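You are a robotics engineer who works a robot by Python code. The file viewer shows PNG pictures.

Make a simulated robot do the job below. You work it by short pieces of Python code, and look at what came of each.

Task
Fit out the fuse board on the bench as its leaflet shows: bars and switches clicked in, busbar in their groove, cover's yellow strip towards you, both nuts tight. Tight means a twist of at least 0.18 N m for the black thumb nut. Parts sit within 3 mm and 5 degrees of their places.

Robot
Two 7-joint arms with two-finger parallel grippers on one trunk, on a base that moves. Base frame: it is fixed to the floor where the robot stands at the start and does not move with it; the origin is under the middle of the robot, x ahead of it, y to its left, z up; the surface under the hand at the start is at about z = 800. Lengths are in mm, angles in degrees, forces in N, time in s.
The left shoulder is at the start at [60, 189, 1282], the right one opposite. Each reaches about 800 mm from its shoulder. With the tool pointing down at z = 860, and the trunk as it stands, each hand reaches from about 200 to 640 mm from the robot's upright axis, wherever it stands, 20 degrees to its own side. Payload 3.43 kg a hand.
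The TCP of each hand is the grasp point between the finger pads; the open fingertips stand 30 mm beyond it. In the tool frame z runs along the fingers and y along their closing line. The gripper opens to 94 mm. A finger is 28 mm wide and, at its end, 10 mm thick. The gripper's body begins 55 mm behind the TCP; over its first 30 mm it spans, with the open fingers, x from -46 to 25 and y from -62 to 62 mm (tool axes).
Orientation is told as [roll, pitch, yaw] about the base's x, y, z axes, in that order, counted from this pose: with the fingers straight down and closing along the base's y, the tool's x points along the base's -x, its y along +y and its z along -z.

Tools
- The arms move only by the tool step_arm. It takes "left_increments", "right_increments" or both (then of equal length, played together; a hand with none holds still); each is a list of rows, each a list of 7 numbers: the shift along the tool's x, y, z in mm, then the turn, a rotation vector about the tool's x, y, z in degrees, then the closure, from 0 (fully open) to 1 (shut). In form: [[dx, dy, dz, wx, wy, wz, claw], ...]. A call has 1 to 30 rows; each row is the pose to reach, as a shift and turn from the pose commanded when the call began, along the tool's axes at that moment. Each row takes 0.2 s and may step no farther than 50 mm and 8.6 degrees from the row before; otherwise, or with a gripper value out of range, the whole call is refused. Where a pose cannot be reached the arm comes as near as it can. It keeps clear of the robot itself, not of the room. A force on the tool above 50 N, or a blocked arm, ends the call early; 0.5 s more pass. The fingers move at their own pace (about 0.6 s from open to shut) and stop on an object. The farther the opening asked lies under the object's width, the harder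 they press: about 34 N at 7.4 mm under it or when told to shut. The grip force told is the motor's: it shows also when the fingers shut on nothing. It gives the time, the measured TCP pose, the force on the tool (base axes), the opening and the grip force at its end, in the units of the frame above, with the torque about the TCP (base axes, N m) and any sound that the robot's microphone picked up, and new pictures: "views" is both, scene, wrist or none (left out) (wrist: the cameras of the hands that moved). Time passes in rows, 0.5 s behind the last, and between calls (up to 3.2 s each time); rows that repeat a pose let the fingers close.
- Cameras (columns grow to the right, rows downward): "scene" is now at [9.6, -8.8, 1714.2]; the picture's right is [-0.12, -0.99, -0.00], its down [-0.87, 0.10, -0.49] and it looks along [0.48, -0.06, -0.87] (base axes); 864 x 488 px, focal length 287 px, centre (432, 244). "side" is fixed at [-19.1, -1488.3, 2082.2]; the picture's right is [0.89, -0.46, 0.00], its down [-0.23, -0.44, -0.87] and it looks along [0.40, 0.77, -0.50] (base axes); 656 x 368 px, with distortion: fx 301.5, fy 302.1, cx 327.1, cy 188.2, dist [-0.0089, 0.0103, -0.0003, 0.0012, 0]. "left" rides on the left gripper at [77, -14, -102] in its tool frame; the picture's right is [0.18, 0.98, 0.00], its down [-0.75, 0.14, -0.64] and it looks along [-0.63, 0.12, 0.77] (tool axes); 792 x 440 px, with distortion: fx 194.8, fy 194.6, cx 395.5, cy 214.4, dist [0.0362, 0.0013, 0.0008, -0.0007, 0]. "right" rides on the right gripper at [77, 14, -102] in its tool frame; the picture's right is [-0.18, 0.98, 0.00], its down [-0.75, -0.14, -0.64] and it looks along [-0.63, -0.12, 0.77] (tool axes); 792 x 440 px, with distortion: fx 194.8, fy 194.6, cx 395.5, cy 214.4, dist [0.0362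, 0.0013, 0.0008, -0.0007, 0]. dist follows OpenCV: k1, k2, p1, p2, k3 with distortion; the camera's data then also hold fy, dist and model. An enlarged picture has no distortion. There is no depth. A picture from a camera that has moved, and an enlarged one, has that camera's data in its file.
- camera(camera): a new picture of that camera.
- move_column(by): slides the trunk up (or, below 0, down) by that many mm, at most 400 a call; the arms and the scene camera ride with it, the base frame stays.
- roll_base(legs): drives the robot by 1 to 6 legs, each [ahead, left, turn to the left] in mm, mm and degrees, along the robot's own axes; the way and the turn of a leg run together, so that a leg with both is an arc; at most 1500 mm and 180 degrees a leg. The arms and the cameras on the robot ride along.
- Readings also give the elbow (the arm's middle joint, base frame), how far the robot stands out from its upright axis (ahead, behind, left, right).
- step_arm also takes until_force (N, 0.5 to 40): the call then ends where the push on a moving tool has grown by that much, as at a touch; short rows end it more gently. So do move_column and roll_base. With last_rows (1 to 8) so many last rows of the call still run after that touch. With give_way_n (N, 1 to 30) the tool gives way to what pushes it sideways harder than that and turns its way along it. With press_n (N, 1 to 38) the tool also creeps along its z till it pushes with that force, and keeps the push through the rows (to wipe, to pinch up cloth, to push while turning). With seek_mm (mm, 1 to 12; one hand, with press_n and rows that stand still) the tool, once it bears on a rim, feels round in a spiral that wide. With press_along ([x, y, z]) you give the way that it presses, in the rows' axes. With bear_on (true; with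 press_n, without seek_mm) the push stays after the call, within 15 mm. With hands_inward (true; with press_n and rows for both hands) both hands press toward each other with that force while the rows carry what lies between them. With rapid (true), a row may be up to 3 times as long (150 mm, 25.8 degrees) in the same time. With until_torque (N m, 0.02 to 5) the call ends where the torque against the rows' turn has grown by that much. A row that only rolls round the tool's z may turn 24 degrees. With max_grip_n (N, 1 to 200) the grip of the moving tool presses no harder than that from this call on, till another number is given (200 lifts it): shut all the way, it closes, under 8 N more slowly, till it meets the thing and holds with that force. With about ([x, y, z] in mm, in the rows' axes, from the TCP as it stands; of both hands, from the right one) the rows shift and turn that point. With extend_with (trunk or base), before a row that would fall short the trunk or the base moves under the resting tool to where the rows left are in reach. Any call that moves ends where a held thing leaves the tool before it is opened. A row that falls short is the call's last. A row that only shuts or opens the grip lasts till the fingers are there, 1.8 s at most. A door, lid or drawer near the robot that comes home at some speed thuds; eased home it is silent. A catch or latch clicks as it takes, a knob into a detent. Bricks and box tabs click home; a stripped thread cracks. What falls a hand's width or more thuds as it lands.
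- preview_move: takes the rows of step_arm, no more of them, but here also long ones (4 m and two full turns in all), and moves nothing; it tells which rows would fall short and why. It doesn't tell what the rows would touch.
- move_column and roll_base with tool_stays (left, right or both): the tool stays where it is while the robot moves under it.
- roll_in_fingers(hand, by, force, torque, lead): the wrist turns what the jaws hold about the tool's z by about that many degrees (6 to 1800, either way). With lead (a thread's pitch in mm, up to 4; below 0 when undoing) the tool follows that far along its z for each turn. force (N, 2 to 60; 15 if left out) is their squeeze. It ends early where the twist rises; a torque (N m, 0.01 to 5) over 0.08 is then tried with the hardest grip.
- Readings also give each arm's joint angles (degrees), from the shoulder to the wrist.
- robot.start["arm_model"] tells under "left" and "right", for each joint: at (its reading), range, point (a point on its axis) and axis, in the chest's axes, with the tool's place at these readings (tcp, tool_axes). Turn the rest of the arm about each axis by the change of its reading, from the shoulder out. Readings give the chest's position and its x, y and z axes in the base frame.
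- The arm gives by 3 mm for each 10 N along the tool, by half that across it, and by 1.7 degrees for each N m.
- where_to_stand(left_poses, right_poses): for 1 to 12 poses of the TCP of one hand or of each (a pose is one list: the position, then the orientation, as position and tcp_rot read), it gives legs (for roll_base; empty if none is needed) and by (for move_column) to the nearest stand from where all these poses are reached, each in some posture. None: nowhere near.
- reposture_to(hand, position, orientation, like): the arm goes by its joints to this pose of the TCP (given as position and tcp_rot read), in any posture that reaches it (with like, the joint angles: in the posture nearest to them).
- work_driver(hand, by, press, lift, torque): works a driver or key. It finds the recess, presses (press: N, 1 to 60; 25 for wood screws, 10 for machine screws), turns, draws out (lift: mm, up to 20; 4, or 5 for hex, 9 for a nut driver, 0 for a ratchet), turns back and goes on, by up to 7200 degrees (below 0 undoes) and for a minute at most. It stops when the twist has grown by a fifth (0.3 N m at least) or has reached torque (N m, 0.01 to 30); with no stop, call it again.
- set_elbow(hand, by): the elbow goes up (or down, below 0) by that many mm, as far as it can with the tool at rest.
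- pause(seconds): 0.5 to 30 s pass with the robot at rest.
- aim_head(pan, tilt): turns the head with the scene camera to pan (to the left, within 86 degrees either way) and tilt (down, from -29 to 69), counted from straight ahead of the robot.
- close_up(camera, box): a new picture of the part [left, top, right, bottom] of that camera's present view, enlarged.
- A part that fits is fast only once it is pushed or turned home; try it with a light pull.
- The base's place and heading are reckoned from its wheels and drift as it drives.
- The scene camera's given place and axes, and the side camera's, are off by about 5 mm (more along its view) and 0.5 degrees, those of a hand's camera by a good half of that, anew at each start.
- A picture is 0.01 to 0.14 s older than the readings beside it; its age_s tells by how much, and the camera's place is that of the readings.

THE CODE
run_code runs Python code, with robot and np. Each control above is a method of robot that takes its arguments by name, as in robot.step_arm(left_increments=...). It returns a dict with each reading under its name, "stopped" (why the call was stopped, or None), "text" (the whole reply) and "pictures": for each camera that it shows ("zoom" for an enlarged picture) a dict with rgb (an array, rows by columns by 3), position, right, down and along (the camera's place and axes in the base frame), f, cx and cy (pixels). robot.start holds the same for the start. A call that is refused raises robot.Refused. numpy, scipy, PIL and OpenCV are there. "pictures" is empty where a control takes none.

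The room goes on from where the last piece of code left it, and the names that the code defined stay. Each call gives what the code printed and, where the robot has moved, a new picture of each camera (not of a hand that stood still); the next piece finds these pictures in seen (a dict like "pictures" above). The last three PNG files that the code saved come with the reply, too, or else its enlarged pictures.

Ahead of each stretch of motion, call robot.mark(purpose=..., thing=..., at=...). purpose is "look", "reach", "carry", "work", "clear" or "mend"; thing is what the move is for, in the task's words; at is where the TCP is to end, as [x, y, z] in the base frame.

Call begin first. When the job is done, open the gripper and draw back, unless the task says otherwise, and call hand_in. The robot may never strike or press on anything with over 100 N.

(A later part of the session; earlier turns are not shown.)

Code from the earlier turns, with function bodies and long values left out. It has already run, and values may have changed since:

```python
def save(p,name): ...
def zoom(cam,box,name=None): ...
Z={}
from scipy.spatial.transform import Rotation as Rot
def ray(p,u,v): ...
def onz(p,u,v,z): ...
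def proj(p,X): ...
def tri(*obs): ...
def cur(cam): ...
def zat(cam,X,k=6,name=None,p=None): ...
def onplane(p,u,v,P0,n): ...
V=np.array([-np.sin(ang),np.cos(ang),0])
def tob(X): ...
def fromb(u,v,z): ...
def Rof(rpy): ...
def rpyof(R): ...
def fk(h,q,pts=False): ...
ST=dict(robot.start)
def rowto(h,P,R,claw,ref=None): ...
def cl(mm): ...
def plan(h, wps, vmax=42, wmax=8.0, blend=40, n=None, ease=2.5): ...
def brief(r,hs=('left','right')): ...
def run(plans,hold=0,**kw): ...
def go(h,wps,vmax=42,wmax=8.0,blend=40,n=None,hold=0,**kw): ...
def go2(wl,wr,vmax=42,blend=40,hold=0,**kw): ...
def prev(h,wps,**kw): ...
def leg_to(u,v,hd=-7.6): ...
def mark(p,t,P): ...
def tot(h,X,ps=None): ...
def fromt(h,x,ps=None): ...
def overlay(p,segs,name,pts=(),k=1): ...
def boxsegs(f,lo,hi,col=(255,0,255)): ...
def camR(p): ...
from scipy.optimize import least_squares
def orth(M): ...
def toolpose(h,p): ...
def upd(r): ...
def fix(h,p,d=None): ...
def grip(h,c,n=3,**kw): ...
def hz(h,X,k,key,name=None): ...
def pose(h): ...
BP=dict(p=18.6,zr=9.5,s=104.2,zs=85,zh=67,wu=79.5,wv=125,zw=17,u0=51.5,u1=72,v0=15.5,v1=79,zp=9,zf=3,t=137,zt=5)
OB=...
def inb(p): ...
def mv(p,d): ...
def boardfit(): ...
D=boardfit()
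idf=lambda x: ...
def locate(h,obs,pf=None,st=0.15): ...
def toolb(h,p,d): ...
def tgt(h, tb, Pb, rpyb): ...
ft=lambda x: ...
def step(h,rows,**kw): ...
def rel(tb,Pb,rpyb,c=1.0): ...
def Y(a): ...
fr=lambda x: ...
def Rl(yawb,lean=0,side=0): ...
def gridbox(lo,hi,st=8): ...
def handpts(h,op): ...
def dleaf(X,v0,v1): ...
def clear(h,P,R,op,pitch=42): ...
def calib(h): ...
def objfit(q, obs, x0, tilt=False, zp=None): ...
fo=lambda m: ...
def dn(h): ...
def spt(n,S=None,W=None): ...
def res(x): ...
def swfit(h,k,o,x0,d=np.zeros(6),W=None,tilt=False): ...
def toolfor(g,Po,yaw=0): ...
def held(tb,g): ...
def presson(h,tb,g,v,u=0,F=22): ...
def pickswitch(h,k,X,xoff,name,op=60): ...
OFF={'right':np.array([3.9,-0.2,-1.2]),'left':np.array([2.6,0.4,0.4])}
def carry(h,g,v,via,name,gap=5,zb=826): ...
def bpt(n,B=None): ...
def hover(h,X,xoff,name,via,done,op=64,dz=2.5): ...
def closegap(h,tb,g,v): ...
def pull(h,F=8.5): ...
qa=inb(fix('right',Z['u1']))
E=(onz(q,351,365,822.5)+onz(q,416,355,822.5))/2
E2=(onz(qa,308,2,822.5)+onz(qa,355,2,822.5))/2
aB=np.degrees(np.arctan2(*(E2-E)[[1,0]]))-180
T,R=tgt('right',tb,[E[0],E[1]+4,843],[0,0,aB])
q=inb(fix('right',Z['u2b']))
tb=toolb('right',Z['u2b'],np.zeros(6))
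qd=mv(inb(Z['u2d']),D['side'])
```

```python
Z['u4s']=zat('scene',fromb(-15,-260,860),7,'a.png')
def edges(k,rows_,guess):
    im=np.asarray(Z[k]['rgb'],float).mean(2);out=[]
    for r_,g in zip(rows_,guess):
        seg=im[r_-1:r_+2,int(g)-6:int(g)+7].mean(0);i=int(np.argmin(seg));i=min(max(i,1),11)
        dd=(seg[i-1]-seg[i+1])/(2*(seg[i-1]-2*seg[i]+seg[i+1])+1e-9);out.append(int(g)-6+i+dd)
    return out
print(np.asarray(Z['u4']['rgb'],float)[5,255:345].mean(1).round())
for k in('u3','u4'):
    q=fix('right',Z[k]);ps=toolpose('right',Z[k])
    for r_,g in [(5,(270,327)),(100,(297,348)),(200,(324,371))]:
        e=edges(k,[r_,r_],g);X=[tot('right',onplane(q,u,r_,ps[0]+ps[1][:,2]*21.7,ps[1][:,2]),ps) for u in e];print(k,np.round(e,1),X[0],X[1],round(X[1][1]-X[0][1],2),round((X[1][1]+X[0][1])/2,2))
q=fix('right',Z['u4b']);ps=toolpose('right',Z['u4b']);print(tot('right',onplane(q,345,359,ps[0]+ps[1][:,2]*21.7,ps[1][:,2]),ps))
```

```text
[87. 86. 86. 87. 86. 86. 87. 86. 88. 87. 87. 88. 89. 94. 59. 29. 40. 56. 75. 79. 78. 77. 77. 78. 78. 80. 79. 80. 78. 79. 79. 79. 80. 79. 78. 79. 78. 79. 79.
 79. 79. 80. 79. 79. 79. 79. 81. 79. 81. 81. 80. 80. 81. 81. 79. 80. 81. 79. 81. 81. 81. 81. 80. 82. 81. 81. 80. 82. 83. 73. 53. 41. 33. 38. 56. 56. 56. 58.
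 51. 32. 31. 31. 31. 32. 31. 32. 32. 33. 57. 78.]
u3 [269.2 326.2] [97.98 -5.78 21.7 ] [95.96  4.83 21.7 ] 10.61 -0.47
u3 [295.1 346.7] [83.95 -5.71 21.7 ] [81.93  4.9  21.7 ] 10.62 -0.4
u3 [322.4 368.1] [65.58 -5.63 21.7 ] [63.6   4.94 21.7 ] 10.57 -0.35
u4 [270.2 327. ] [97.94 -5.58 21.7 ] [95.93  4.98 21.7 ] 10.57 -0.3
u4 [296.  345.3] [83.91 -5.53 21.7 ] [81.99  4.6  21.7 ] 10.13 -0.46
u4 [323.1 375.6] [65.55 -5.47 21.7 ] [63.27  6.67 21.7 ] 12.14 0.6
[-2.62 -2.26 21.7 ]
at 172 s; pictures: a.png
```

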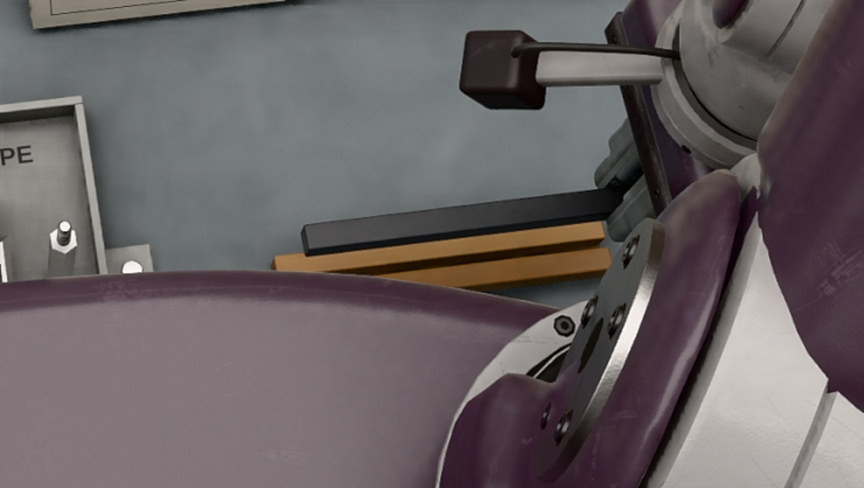

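```python
OFF['right']=np.array([2.6,-0.3,-0.7])
T=fromb(*(np.array([-32,-92,907])-OFF['right']));P=pose('right')[0]
for ub in (-15,0,15):
    w=[(P+[0,0,40],),(fromb(ub,-225,947),),(T+[0,0,38],[0,0,-97.45]),(T,)]
    if prev('right',w,blend=20): 
        r=go('right',w,vmax=32,blend=20);break
Z['v1']=zoom('right',[260,0,600,190],'a.png')
Z['v1d']=zat('side',fromb(-20,-30,860),11,'b.png')
```

```text
11 rows: every row is in reach
t 176.1 stopped: None
  right bench [-33.82 -90.57 905.3 ] rot [-0.1, 0.0, -97.5] F [-0.7, 0.1, -0.3] T [-0.05, 0.01, 0.0] open 10.0 grip 33.8 q [-42.6, 44.4, 36.3, 121.5, -0.1, -22.2, 132.9]
  * right joints allow a turn about the tool's z of : [40.0, -300.0]
at 176 s; pictures: scene, right, side, a.png, b.png
```

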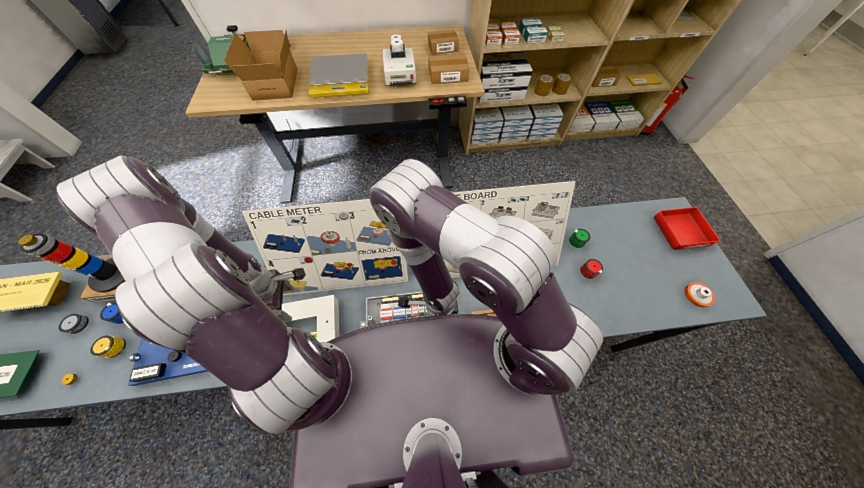

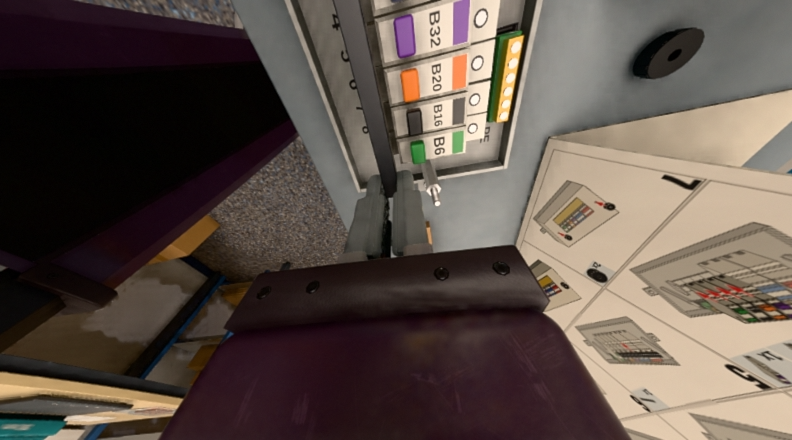

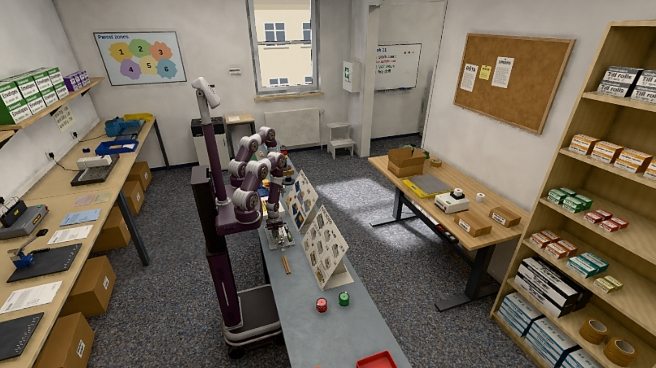

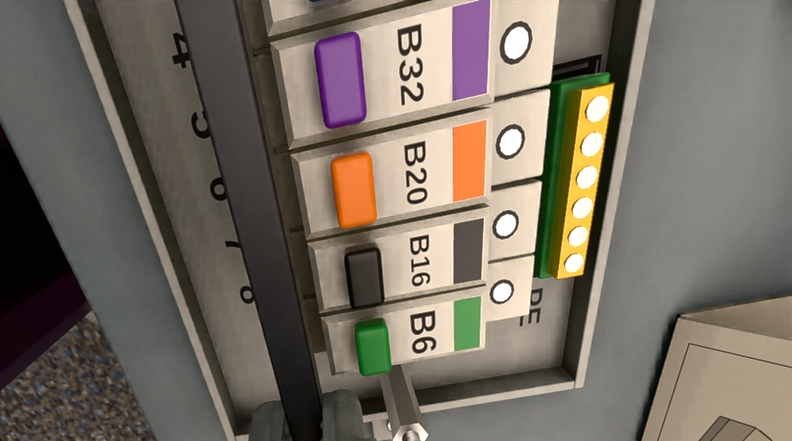

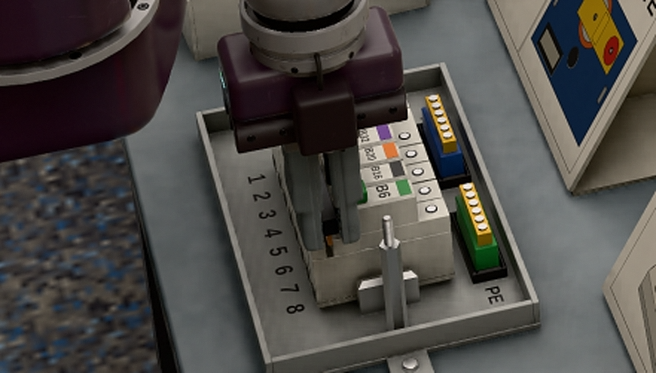

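```python
Z['v1w']=cur('right')
ob=[('v1',dict(W5=(516.5,42),W6=(510,141.5),W7=(505,224.5),W8=(501.5,292),G1=(597,108),G6=(573.5,263),S3nFL=(269,42),S4nFL=(289,152),S5nFL=(307,241),S6nFL=(322,315),S6nFR=(333,375),S6nRR=(484,349),S6sRR=(527,316),cRR=(584,387),cFR=(227,440))),('v1w',dict(sR=(437,204.5)))]
d,tb=locate('right',ob)
for x_ in(-2.6,142): print(tb[0]+tb[1]@[x_,-0.2-0.15*x_/100,45])
rows=[rel(tb,[-30.1,-91,z],[0,0,-89.9]) for z in (904,902,900.5)]
r=step('right',rows,until_force=3)
Z['v2']=zoom('right',[260,0,600,190],'a.png')
Z['v2d']=zat('side',fromb(-20,-60,860),16,'b.png')
```

```text
delta [ 2.75 -0.87 -0.91  0.   -0.    0.11] rms 0.94 max 2.2
tool in board [-31.28 -91.54 905.23] [ -0.02  -0.1  -89.81]
[-31.49 -94.22 860.24]
[-32.19  50.38 859.98]
t 177.0 stopped: None
  right bench [-33.73 -89.75 900.7 ] rot [-0.1, -0.1, -97.5] F [-0.5, -0.1, -0.3] T [-0.04, 0.02, 0.0] open 10.0 grip 34.1 q [-42.6, 45.2, 36.3, 120.6, 0.0, -22.1, 132.9]
  * right joints allow a turn about the tool's z of : [40.0, -300.0]
at 177 s; pictures: scene, right, side, a.png, b.png
```

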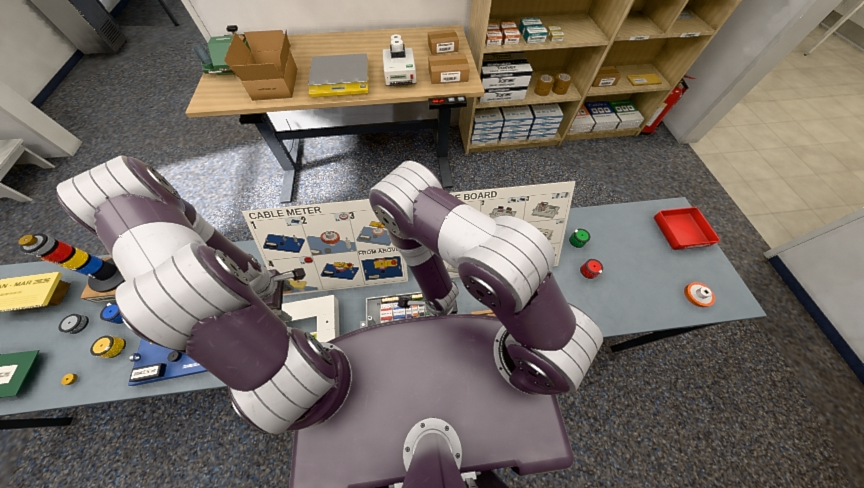

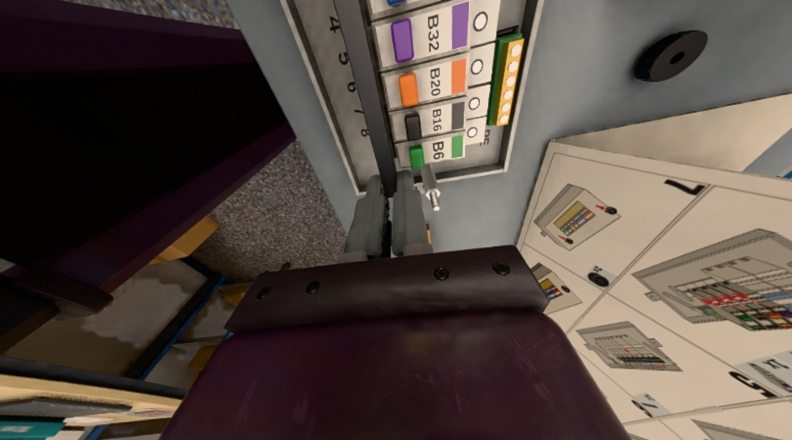

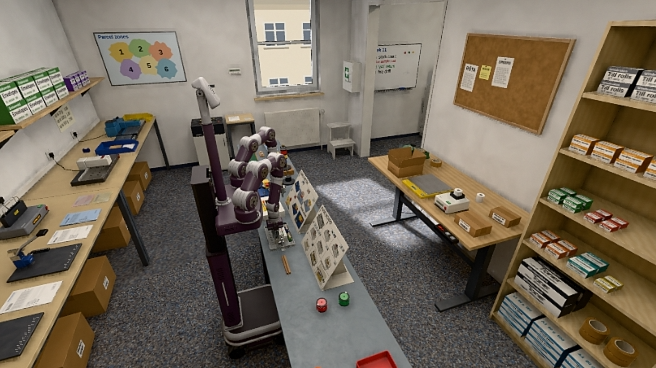

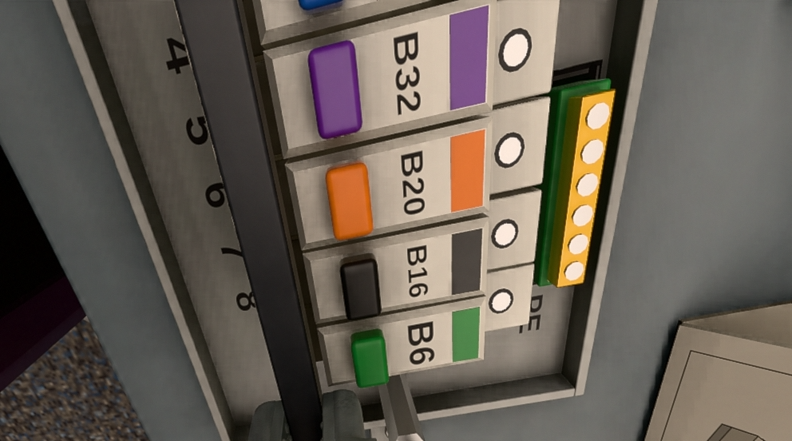

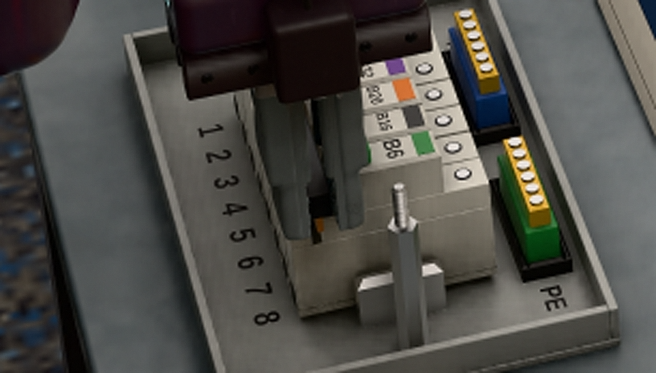

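```python
ob=[('v2',dict(W5=(515.5,48.5),W6=(509.5,149.5),W7=(504.5,233),W8=(500.5,301),G1=(598,114.5),G6=(574.5,271),S3nFL=(262,51),S4nFL=(284,163),S5nFL=(302,253),S6nFL=(318,327),S6nFR=(329,386),S6nRR=(483,360),S6sRR=(527,324),cRR=(584,394)))]
d,tb=locate('right',ob)
for x_ in(-2.6,142): print(tb[0]+tb[1]@[x_,-0.2-0.15*x_/100,45])
rows=[rel(tb,[-30.1,-91,z],[0,0,-90.0]) for z in (899.5,898,896,894,892,890,888,886.5,885)]
r=step('right',rows,until_force=3)
print(tob(pose('right')[0])+d[:3])
Z['v3']=zoom('right',[260,0,600,190],'a.png')
Z['v3d']=zat('side',fromb(-20,-60,860),16,'b.png')
```

```text
delta [ 2.44 -0.4  -1.13  0.   -0.05 -0.21] rms 0.6 max 1.64
tool in board [-30.14 -90.11 901.15] [ -0.13  -0.04 -90.07]
[-30.44 -92.74 856.16]
[-30.49  51.86 856.05]
t 179.5 stopped: stopped in row 9 (right hand): the force on the tool changed by as much as was asked; the commanded pose now lies on the row's line, as far along as the tool got
  right bench [-33.65 -90.34 887.6 ] rot [0.0, 0.1, -97.5] F [-0.5, 0.4, 0.7] T [0.03, -0.01, 0.0] open 10.0 grip 33.9 q [-42.5, 48.1, 37.1, 118.0, -0.3, -23.3, 133.0]
  * right joints allow a turn about the tool's z of : [40.0, -300.0]
  * stopped in row 9 (right hand) : the force on the tool changed by as much as was asked; the commanded pose now lies on the row's line, as far along as the tool got
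[-30.67 -90.47 886.5 ]
at 180 s; pictures: scene, right, side, a.png, b.png
```

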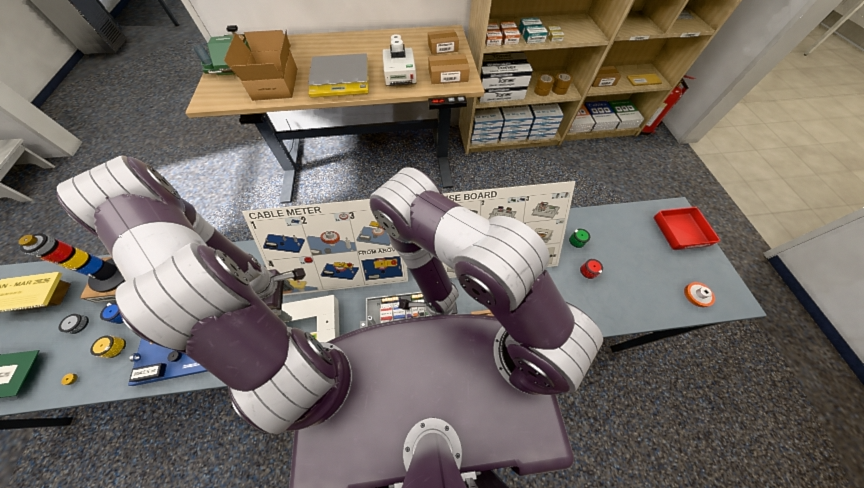

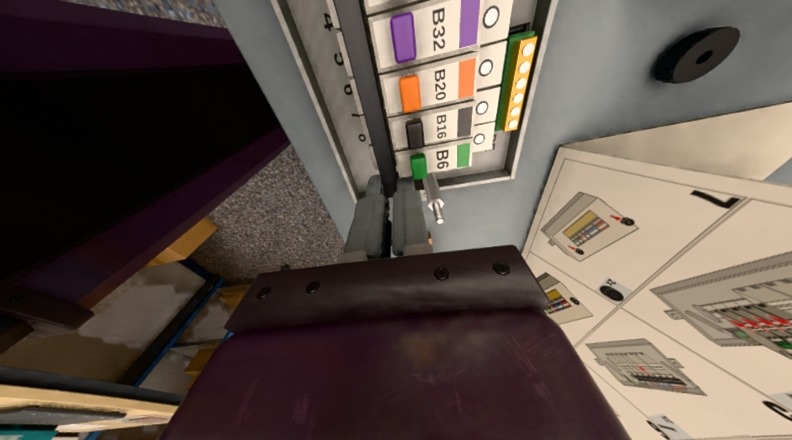

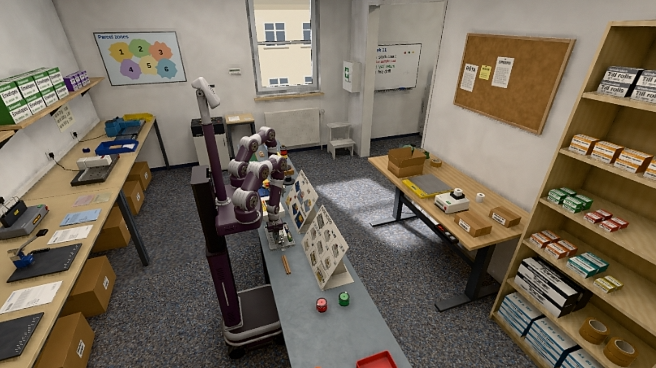

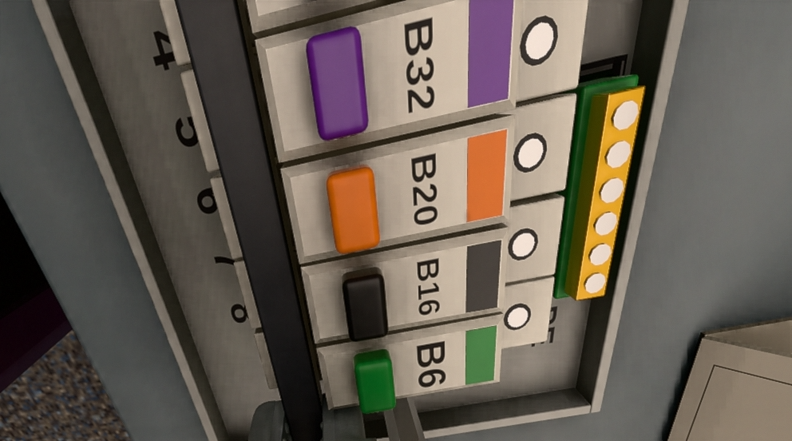

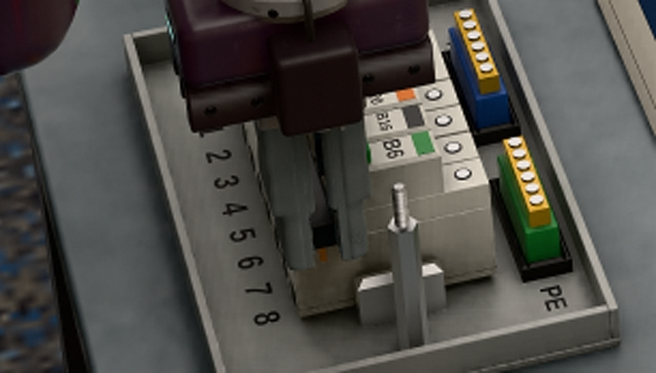

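```python
ob=[('v3',dict(W5=(539,40),W6=(530,153),W7=(523,243.5),W8=(517,316),G1=(626,115),G6=(595,283.5),S3nFL=(254,39),S4nFL=(280,167),S5nFL=(300,267),S6nFL=(316,346),S6nFR=(328,409),S6nRR=(501,381),S6sRR=(547,341),cRR=(600,411)))]
d,tb=locate('right',ob);print('right end top',tb[0]+tb[1]@[-2.6,0,21.7])
mark('work','busbar',fromb(-37.5,-86,887.5))
u0,v0,z0=tb[0]
rows=[rel(tb,p,[0,0,-90],c) for p,c in [([u0,v0,z0],cl(16)),([u0,v0,z0],cl(16)),([u0,v0-7,z0],cl(16)),([u0,v0-16,z0],cl(16)),([u0-.5,v0-22,z0],cl(16)),([u0-3,v0-23,z0],cl(1)),([-35,v0-23,z0],cl(1)),([-35,v0-21,z0],cl(1))]]
r=step('right',rows)
Z['v4']=zoom('right',[300,60,560,215],'a.png')
Z['v4d']=zat('side',fromb(-20,-60,860),16,'b.png')
```

```text
delta [ 2.35 -0.96 -1.39  0.03 -0.01 -0.12] rms 0.62 max 2.43
tool in board [-30.38 -90.67 886.23] [ -0.08   0.22 -90.  ]
right end top [-30.41 -93.18 864.52]
t 181.4 stopped: None
  right bench [ -37.97 -111.6   887.  ] rot [0.3, -0.1, -97.4] F [-0.8, -0.3, -0.5] T [-0.02, -0.03, 0.0] open 0.0 grip 26.5 q [-38.9, 47.7, 39.4, 119.7, 0.4, -27.2, 128.7]
  * right joints allow a turn about the tool's z of : [40.0, -300.0]
at 181 s; pictures: scene, right, side, a.png, b.png
```

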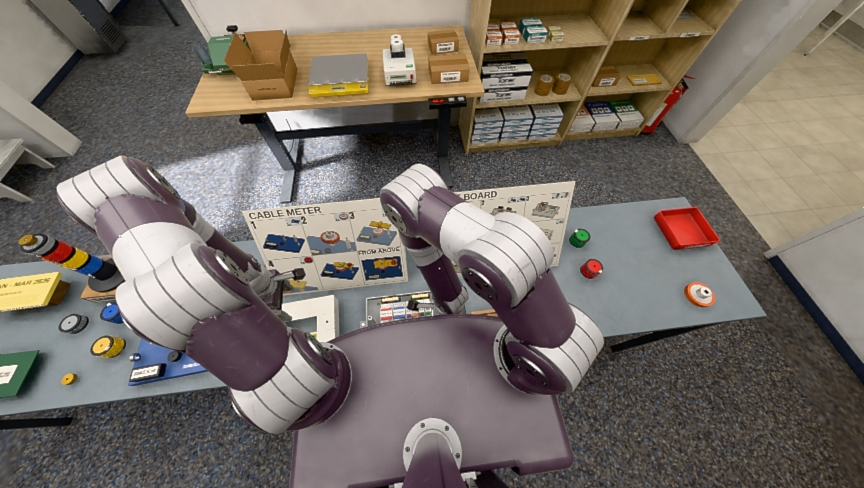

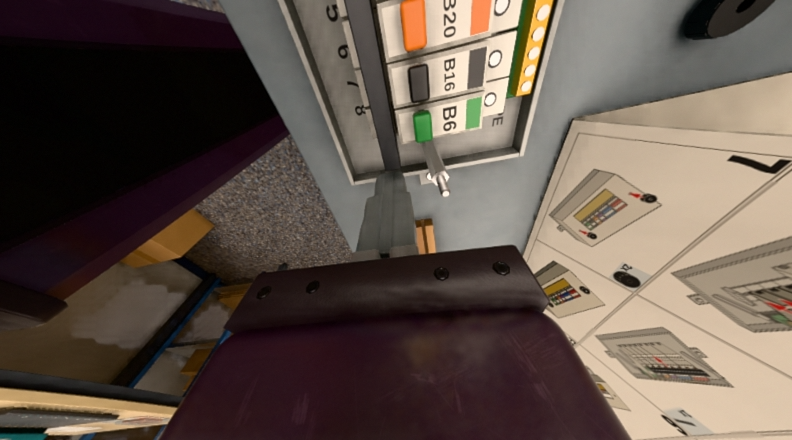

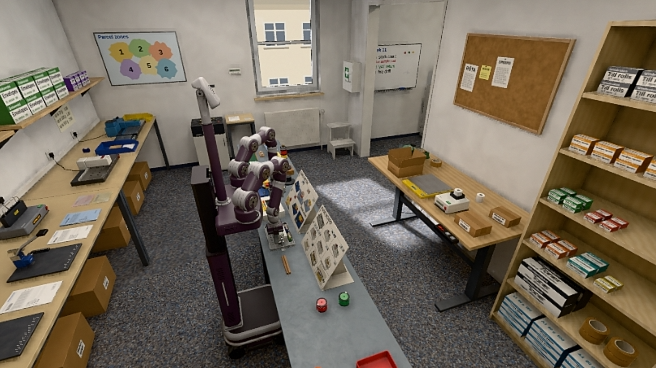

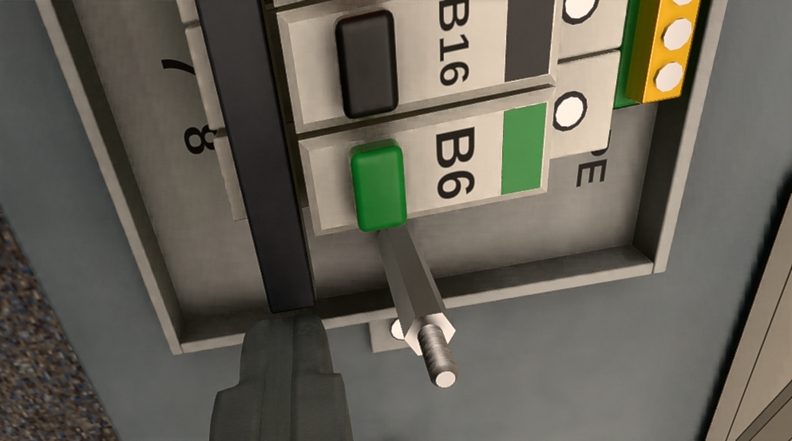

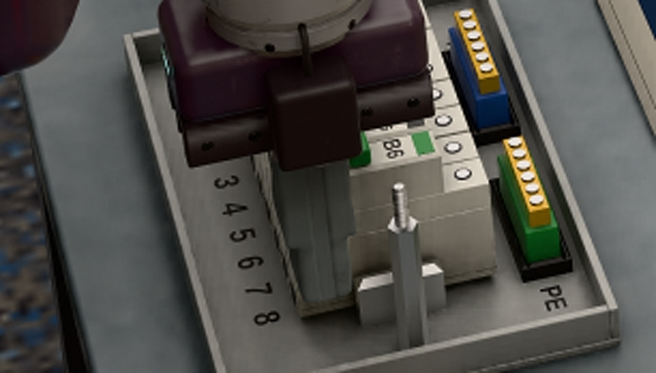

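```python
ob=[('v4',dict(W8=(570,110),G6=(670.5,77),G5=(677.5,33.5),S5nFL=(275,14),S6nFL=(298,142),S6nFR=(315,238),S6nRR=(548,192),S6sRR=(610,148),S6sFR=(233,220),cRR=(664,272),cFR=(173,355),sR=(446,379.5)))]
d,tb=locate('right',ob);q=mv(inb(fix('right',Z['v4'])),d);print(onz(q,270,313,864.5),onz(q,314,307,864.5),'finger edge',onplane(q,293,316,tb[0]+tb[1]@[0,0,30],tb[1][:,2]))
rows=[rel(tb,[-35,v,886.7],[0,0,-90],cl(1)) for v in (-109,-105,-101,-97,-93,-90,-88,-86.5)]
r=step('right',rows,until_force=6)
Z['v5']=zoom('right',[300,60,560,235],'a.png')
Z['v5d']=zat('side',fromb(-20,-20,860),12,'b.png')
```

```text
delta [ 1.95 -0.32 -2.67  0.   -0.26 -0.17] rms 0.84 max 2.19
tool in board [ -35.13 -112.12  885.82] [  0.59   0.04 -90.11]
[-36.11 -92.26 864.5 ] [-25.77 -92.69 864.5 ] finger edge [-31.96 -98.41 855.86]
t 183.3 stopped: None
  right bench [-38.39 -85.02 889.5 ] rot [-0.3, -0.1, -97.5] F [0.1, 0.0, 0.5] T [0.01, -0.04, 0.0] open 0.0 grip 26.3 q [-44.3, 47.5, 37.2, 118.1, -0.3, -22.6, 134.8]
  * right joints allow a turn about the tool's z of : [30.0, -300.0]
at 183 s; pictures: scene, right, side, a.png, b.png
```

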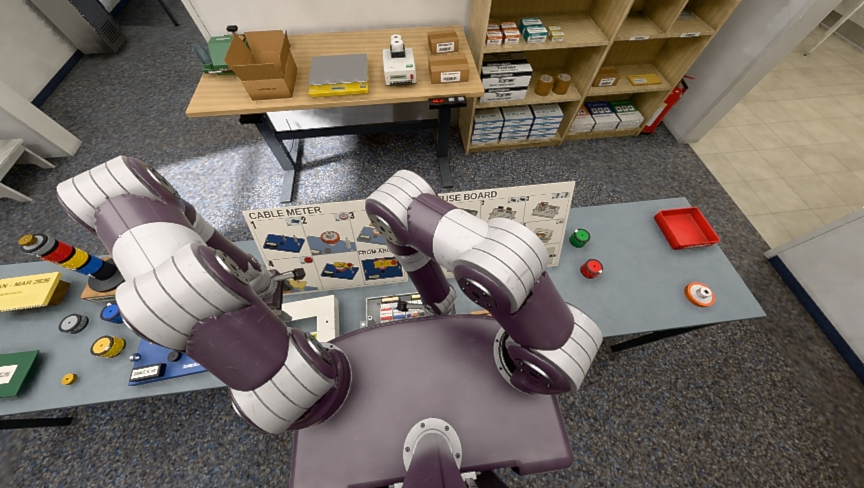

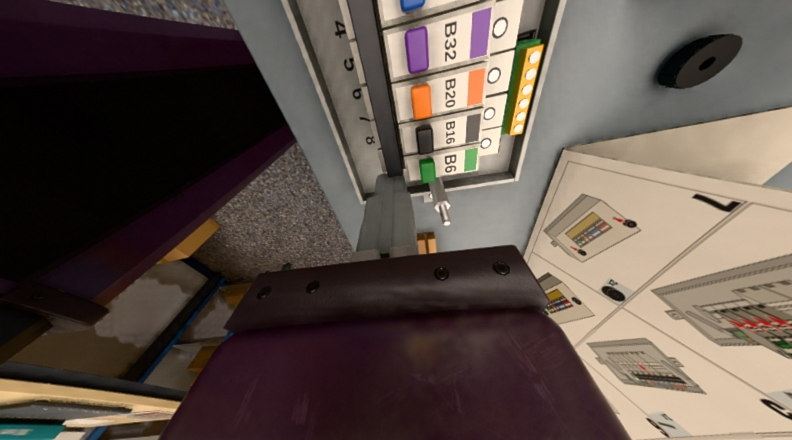

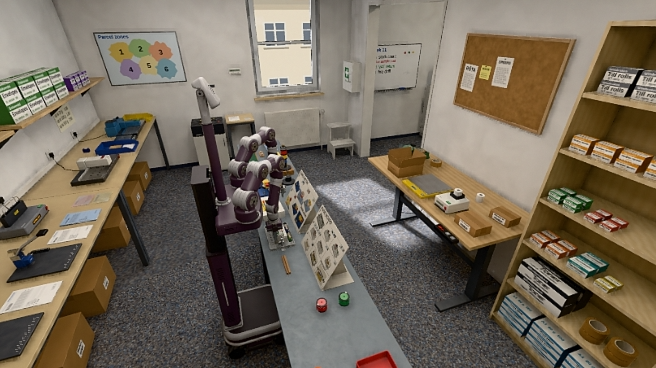

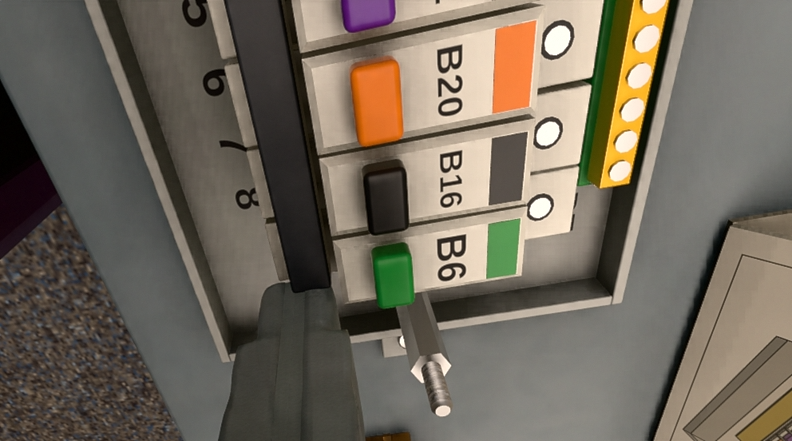

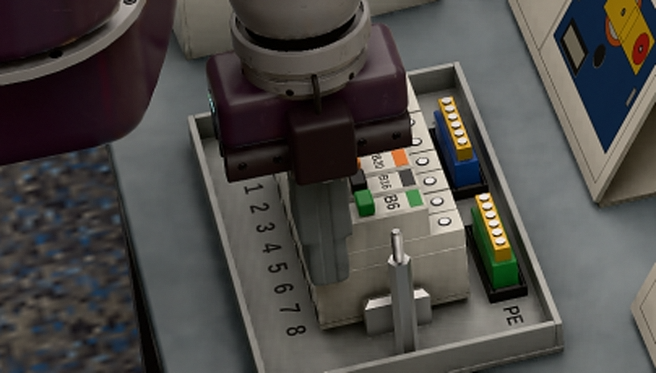

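```python
ob=[('v5',dict(W6=(558,39.5),W7=(548,132),W8=(540,207),G6=(620,171),G2=(647.5,38.5),S4nFL=(301,59),S5nFL=(319,160),S6nFL=(333,240),S6nFR=(344,304),S6nRR=(522,274),S6sRR=(570,232),cRR=(623,301),cFR=(222,362),sR=(443,409.5)))]
d,tb=locate('right',ob);q=mv(inb(fix('right',Z['v5'])),d);print(onz(q,292,291,864.5),onz(q,327,288,864.5));dv5=d
Z['gap1']=zoom('right',[530,0,792,260],'a.png')
d3,_=locate('right',OB['right3']);qn=mv(inb(fix('right',Z['nm1'])),d3)
d5,_=locate('left',OB['left5']);qt=mv(inb(fix('left',Z['t3'])),d5);qs=mv(inb(Z['sm']),D['scene'])
print('left leaflet corner',tri((qn,218,111),(qt,76,405),(qs,341,430)))
print('right leaflet corner',tri((qn,181,336),(qt,39,160),(qs,511,439)))
nl=np.array([266.,0,-153]);nl/=np.linalg.norm(nl)
print([onplane(qn,u,v,[124,0,805],nl) for u,v in[(218,111),(450,188),(770,294)]])
print([onplane(qs,u,v,[124,0,805],nl) for u,v in[(341,430),(328,160),(320,0),(511,439),(510,0)]])
print('plates',onz(qn,190,333,803),onz(qn,675,262,803),onz(qs,362,158,803))
```

```text
delta [ 2.62 -0.29 -0.86  0.03 -0.11 -0.37] rms 0.58 max 1.35
tool in board [-35.56 -85.77 888.22] [ -0.22  -0.17 -90.14]
[-36.22 -71.76 864.5 ] [-26.62 -72.6  864.5 ]
delta [ 4.62 -0.49 -0.96  0.09 -0.11 -0.13] rms 0.51 max 1.26
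tool in board [  0.49  48.62 983.27] [  0.33   0.14 -89.68]
delta [ 2.86 -0.27  0.36  0.04  0.05 -0.32] rms 1.56 max 6.08
tool in board [ -0.97 -59.97 907.29] [-0.18 -0.06 89.64]
left leaflet corner (array([125.8 , -11.96, 802.92]), [0.34999387019854317, 0.5299002270826704, 0.7910862765234516])
right leaflet corner (array([ 121.72, -107.8 ,  802.2 ]), [0.14062190095074484, 0.44826556096708253, 0.4501851624688635])
[array([124.67, -10.  , 806.17]), array([162.49, -10.47, 871.92]), array([195.83, -10.85, 929.88])]
[array([124.16, -13.04, 805.28]), array([204.59, -13.94, 945.1 ]), array([ 246.48,  -14.26, 1017.94]), array([ 121.97, -108.21,  801.47]), array([ 247.05, -107.78, 1018.93])]
plates [ 124.75 -106.06  803.  ] [ 301.68 -103.74  803.  ] [316.76 -12.76 803.  ]
at 183 s; pictures: a.png
```

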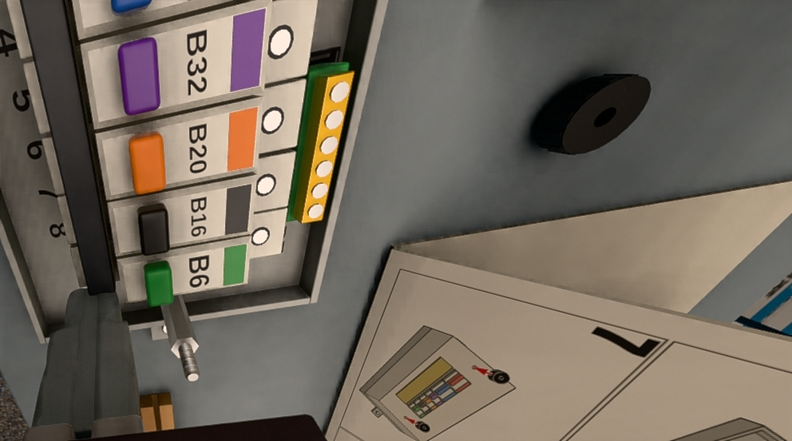

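```python
P=pose('right')[0]
w=[(P-V*7+[0,0,4],None,cl(1)),(P-V*14+[0,0,50],None,cl(1)),(fromb(15,-170,955),Y(-10),cl(30)),(fromb(45,-270,955),Y(90),cl(46))]
if prev('right',w,blend=20):
    mark('clear','busbar',fromb(45,-270,955))
    r=go('right',w,blend=20)
Z['w1d']=zat('side',fromb(-20,-20,860),14,'a.png')
Z['c1']=zoom('left',[360,0,660,167],'b.png')
Z['c1b']=zoom('left',[345,185,477,258],'c.png')
```

```text
26 rows: every row is in reach
t 188.8 stopped: None
  right bench [  44.23 -271.03  953.7 ] rot [0.1, -0.2, 82.6] F [0.0, -0.9, -0.2] T [-0.03, -0.03, 0.01] open 44.9 grip 0.0 q [10.7, 35.8, 30.4, 125.4, -0.8, -11.5, -99.7]
  * right joints allow a turn about the tool's z of : [270.0, -70.0]
at 189 s; pictures: scene, right, side, a.png, b.png, c.png
```

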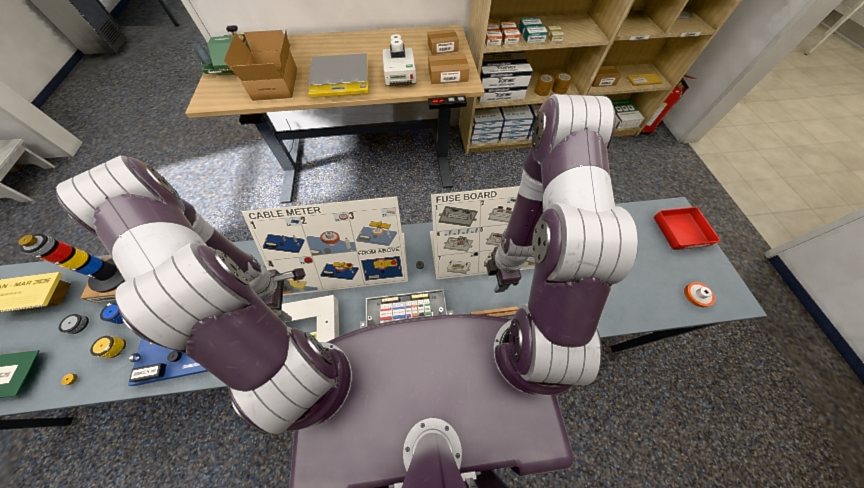

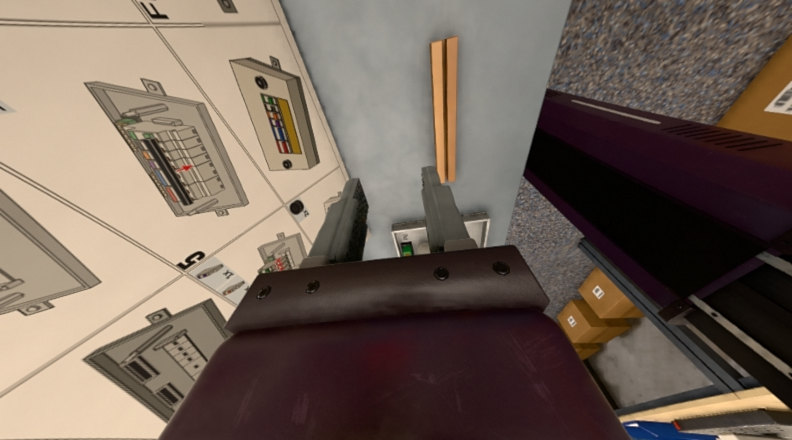

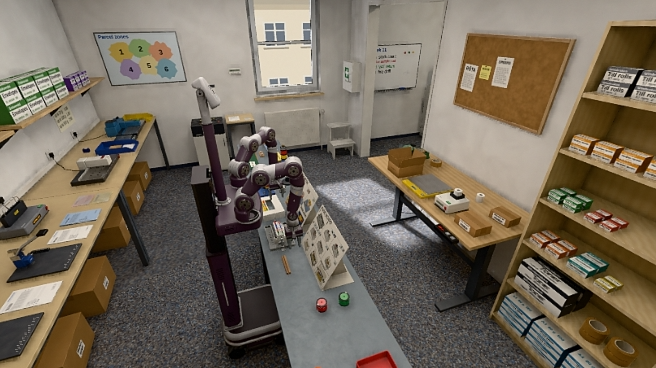

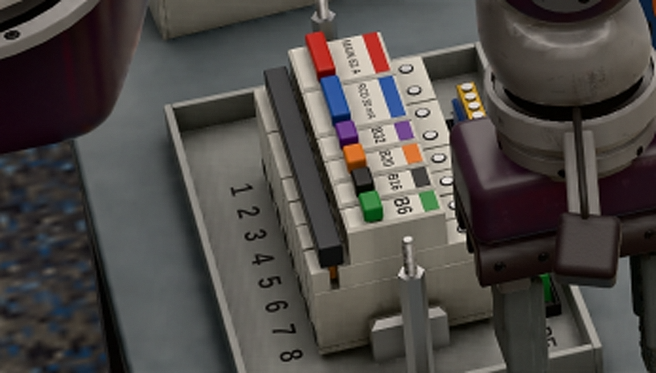

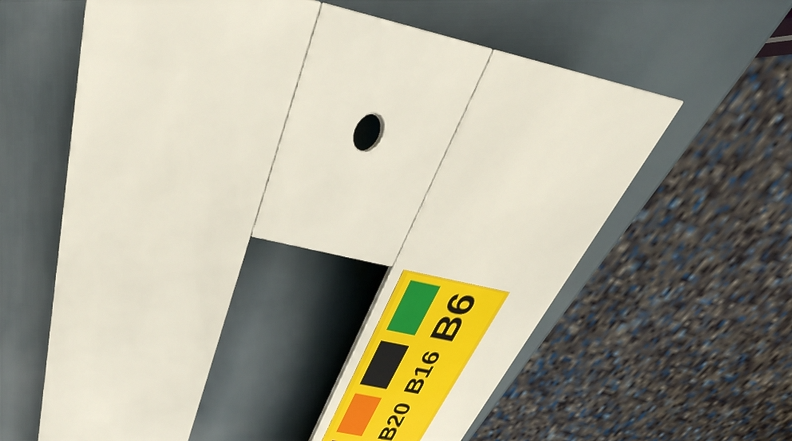

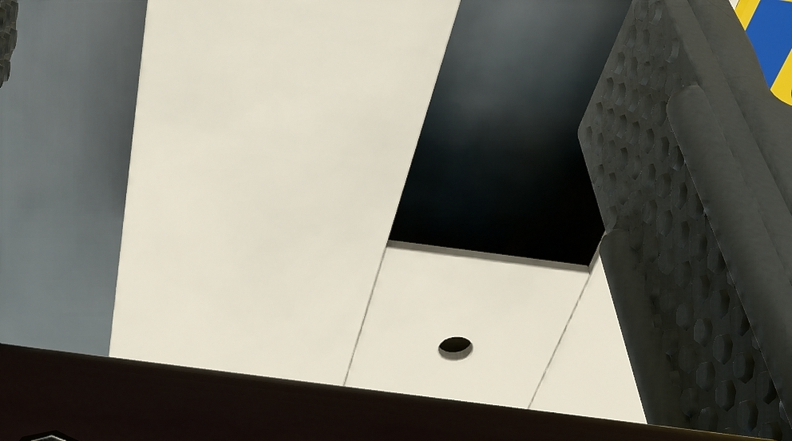

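```python
CP=dict(wu=23.5,wv=76.,hu=79.8,hv=125.)
def cpt(n,C=None):
    C=C or CP
    if n[0]=='h': return np.array([0,BP['s']*(1 if n[1]=='L' else -1),0.])
    su=1 if n[1]=='R' else -1;sv=1 if n[2]=='L' else -1
    return np.array({'w':(su*C['wu'],sv*C['wv'],0),'e':(su*C['wu'],sv*C['hv'],0),'c':(su*C['hu'],sv*C['hv'],0)}[n[0]],float)
def coverfit(obs,x0,d=np.zeros(6),free=False,h='left',st=0.15):
    ks=list(CP)
    def tf(x): return Rot.from_euler('xyz',[x[4],x[5],x[3]],degrees=True).as_matrix()
    def res(x):
        C=dict(zip(ks,x[6:])) if free else CP;R=[x[4]/st,x[5]/st]
        for k,o in obs:
            q=mv(inb(fix(h,Z[k])),d)
            for n,uv in o.items(): R+=list(proj(q,x[:3]+tf(x)@cpt(n,C))-uv)
        return np.array(R)
    s=least_squares(res,np.r_[x0,0,0,[CP[k] for k in ks] if free else []],loss='soft_l1');print('cover',s.x,'rms',np.sqrt(np.mean(s.fun[2:]**2)).round(2),'sd',np.sqrt(np.diag(np.linalg.pinv(s.jac.T@s.jac)))[:6])
    if free: CP.update(zip(ks,s.x[6:]))
    return s.x[:6],tf(s.x)
oc=[('c1',dict(hR=(369,132),wRR=(251,237),wFR=(392,267),eRR=(321,2),eFR=(493,49),cFR=(684,101))),('c1b',dict(hL=(455.5,348.5),wRL=(386,246),wFL=(591,272)))]
XC,RCv=coverfit(oc,[0,336,852,3.7],free=True)
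for k,pts in [('c1',[(86,0),(39,440),(354,132),(384,132),(372,113),(366,151)]),('c1b',[(109,357),(147,0)])]:
    q=inb(fix('left',Z[k]));print([((onplane(q,u,v,XC[:3],RCv[:,2])-XC[:3])@RCv).round(1) for u,v in pts])
q=inb(fix('left',Z['c1b']));print('plate',(onplane(q,490,253,XC[:3]+RCv@[0,CP['wv'],0],RCv[:,1])-XC[:3])@RCv)
tb=toolb('left',Z['c1'],np.zeros(6))
```

```text
cover [ -3.66 337.26 848.9    4.22   0.02  -0.04  23.27  74.92  79.64 124.94] rms 0.34 sd [0.18 0.17 0.38 0.07 0.13 0.15]
[array([  80. , -115.2,    0. ]), array([79.6,  3.2,  0. ]), array([   3.9, -103.4,    0. ]), array([  -4.2, -104.9,    0. ]), array([   1., -108.,    0.]), array([  -1.3, -100.2,    0. ])]
[array([ 80. , 121.3,  -0. ]), array([80.1, 22.5, -0. ])]
plate [-0.35 74.92 -2.06]
tool in board [ 52.16 327.57 933.83] [ 0.29  0.26 93.67]
at 189 s; pictures: none, as the robot has not moved
```

```python
T,R=tgt('left',tb,XC[:3]+RCv@[51.6,-4,24],[0,0,XC[3]+90])
mark('reach','cover',T)
r=go('left',[(T+[0,0,25],R,cl(70)),(T,)],vmax=18,blend=8)
Z['c2']=zoom('left',[360,0,700,189],'a.png')
Z['c2b']=zoom('left',[320,160,520,271],'b.png')
```

```text
t 191.0 stopped: None
  left bench [ 47.16 336.09 874.1 ] rot [0.1, -0.1, 86.6] F [0.2, 0.8, 0.0] T [0.0, -0.02, 0.0] open 71.5 grip 0.0 q [38.8, 54.6, 26.6, 104.3, 0.2, -5.6, 54.9]
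  * left joints allow a turn about the tool's z of : [360.0, -280.0]
at 191 s; pictures: scene, left, side, a.png, b.png
```

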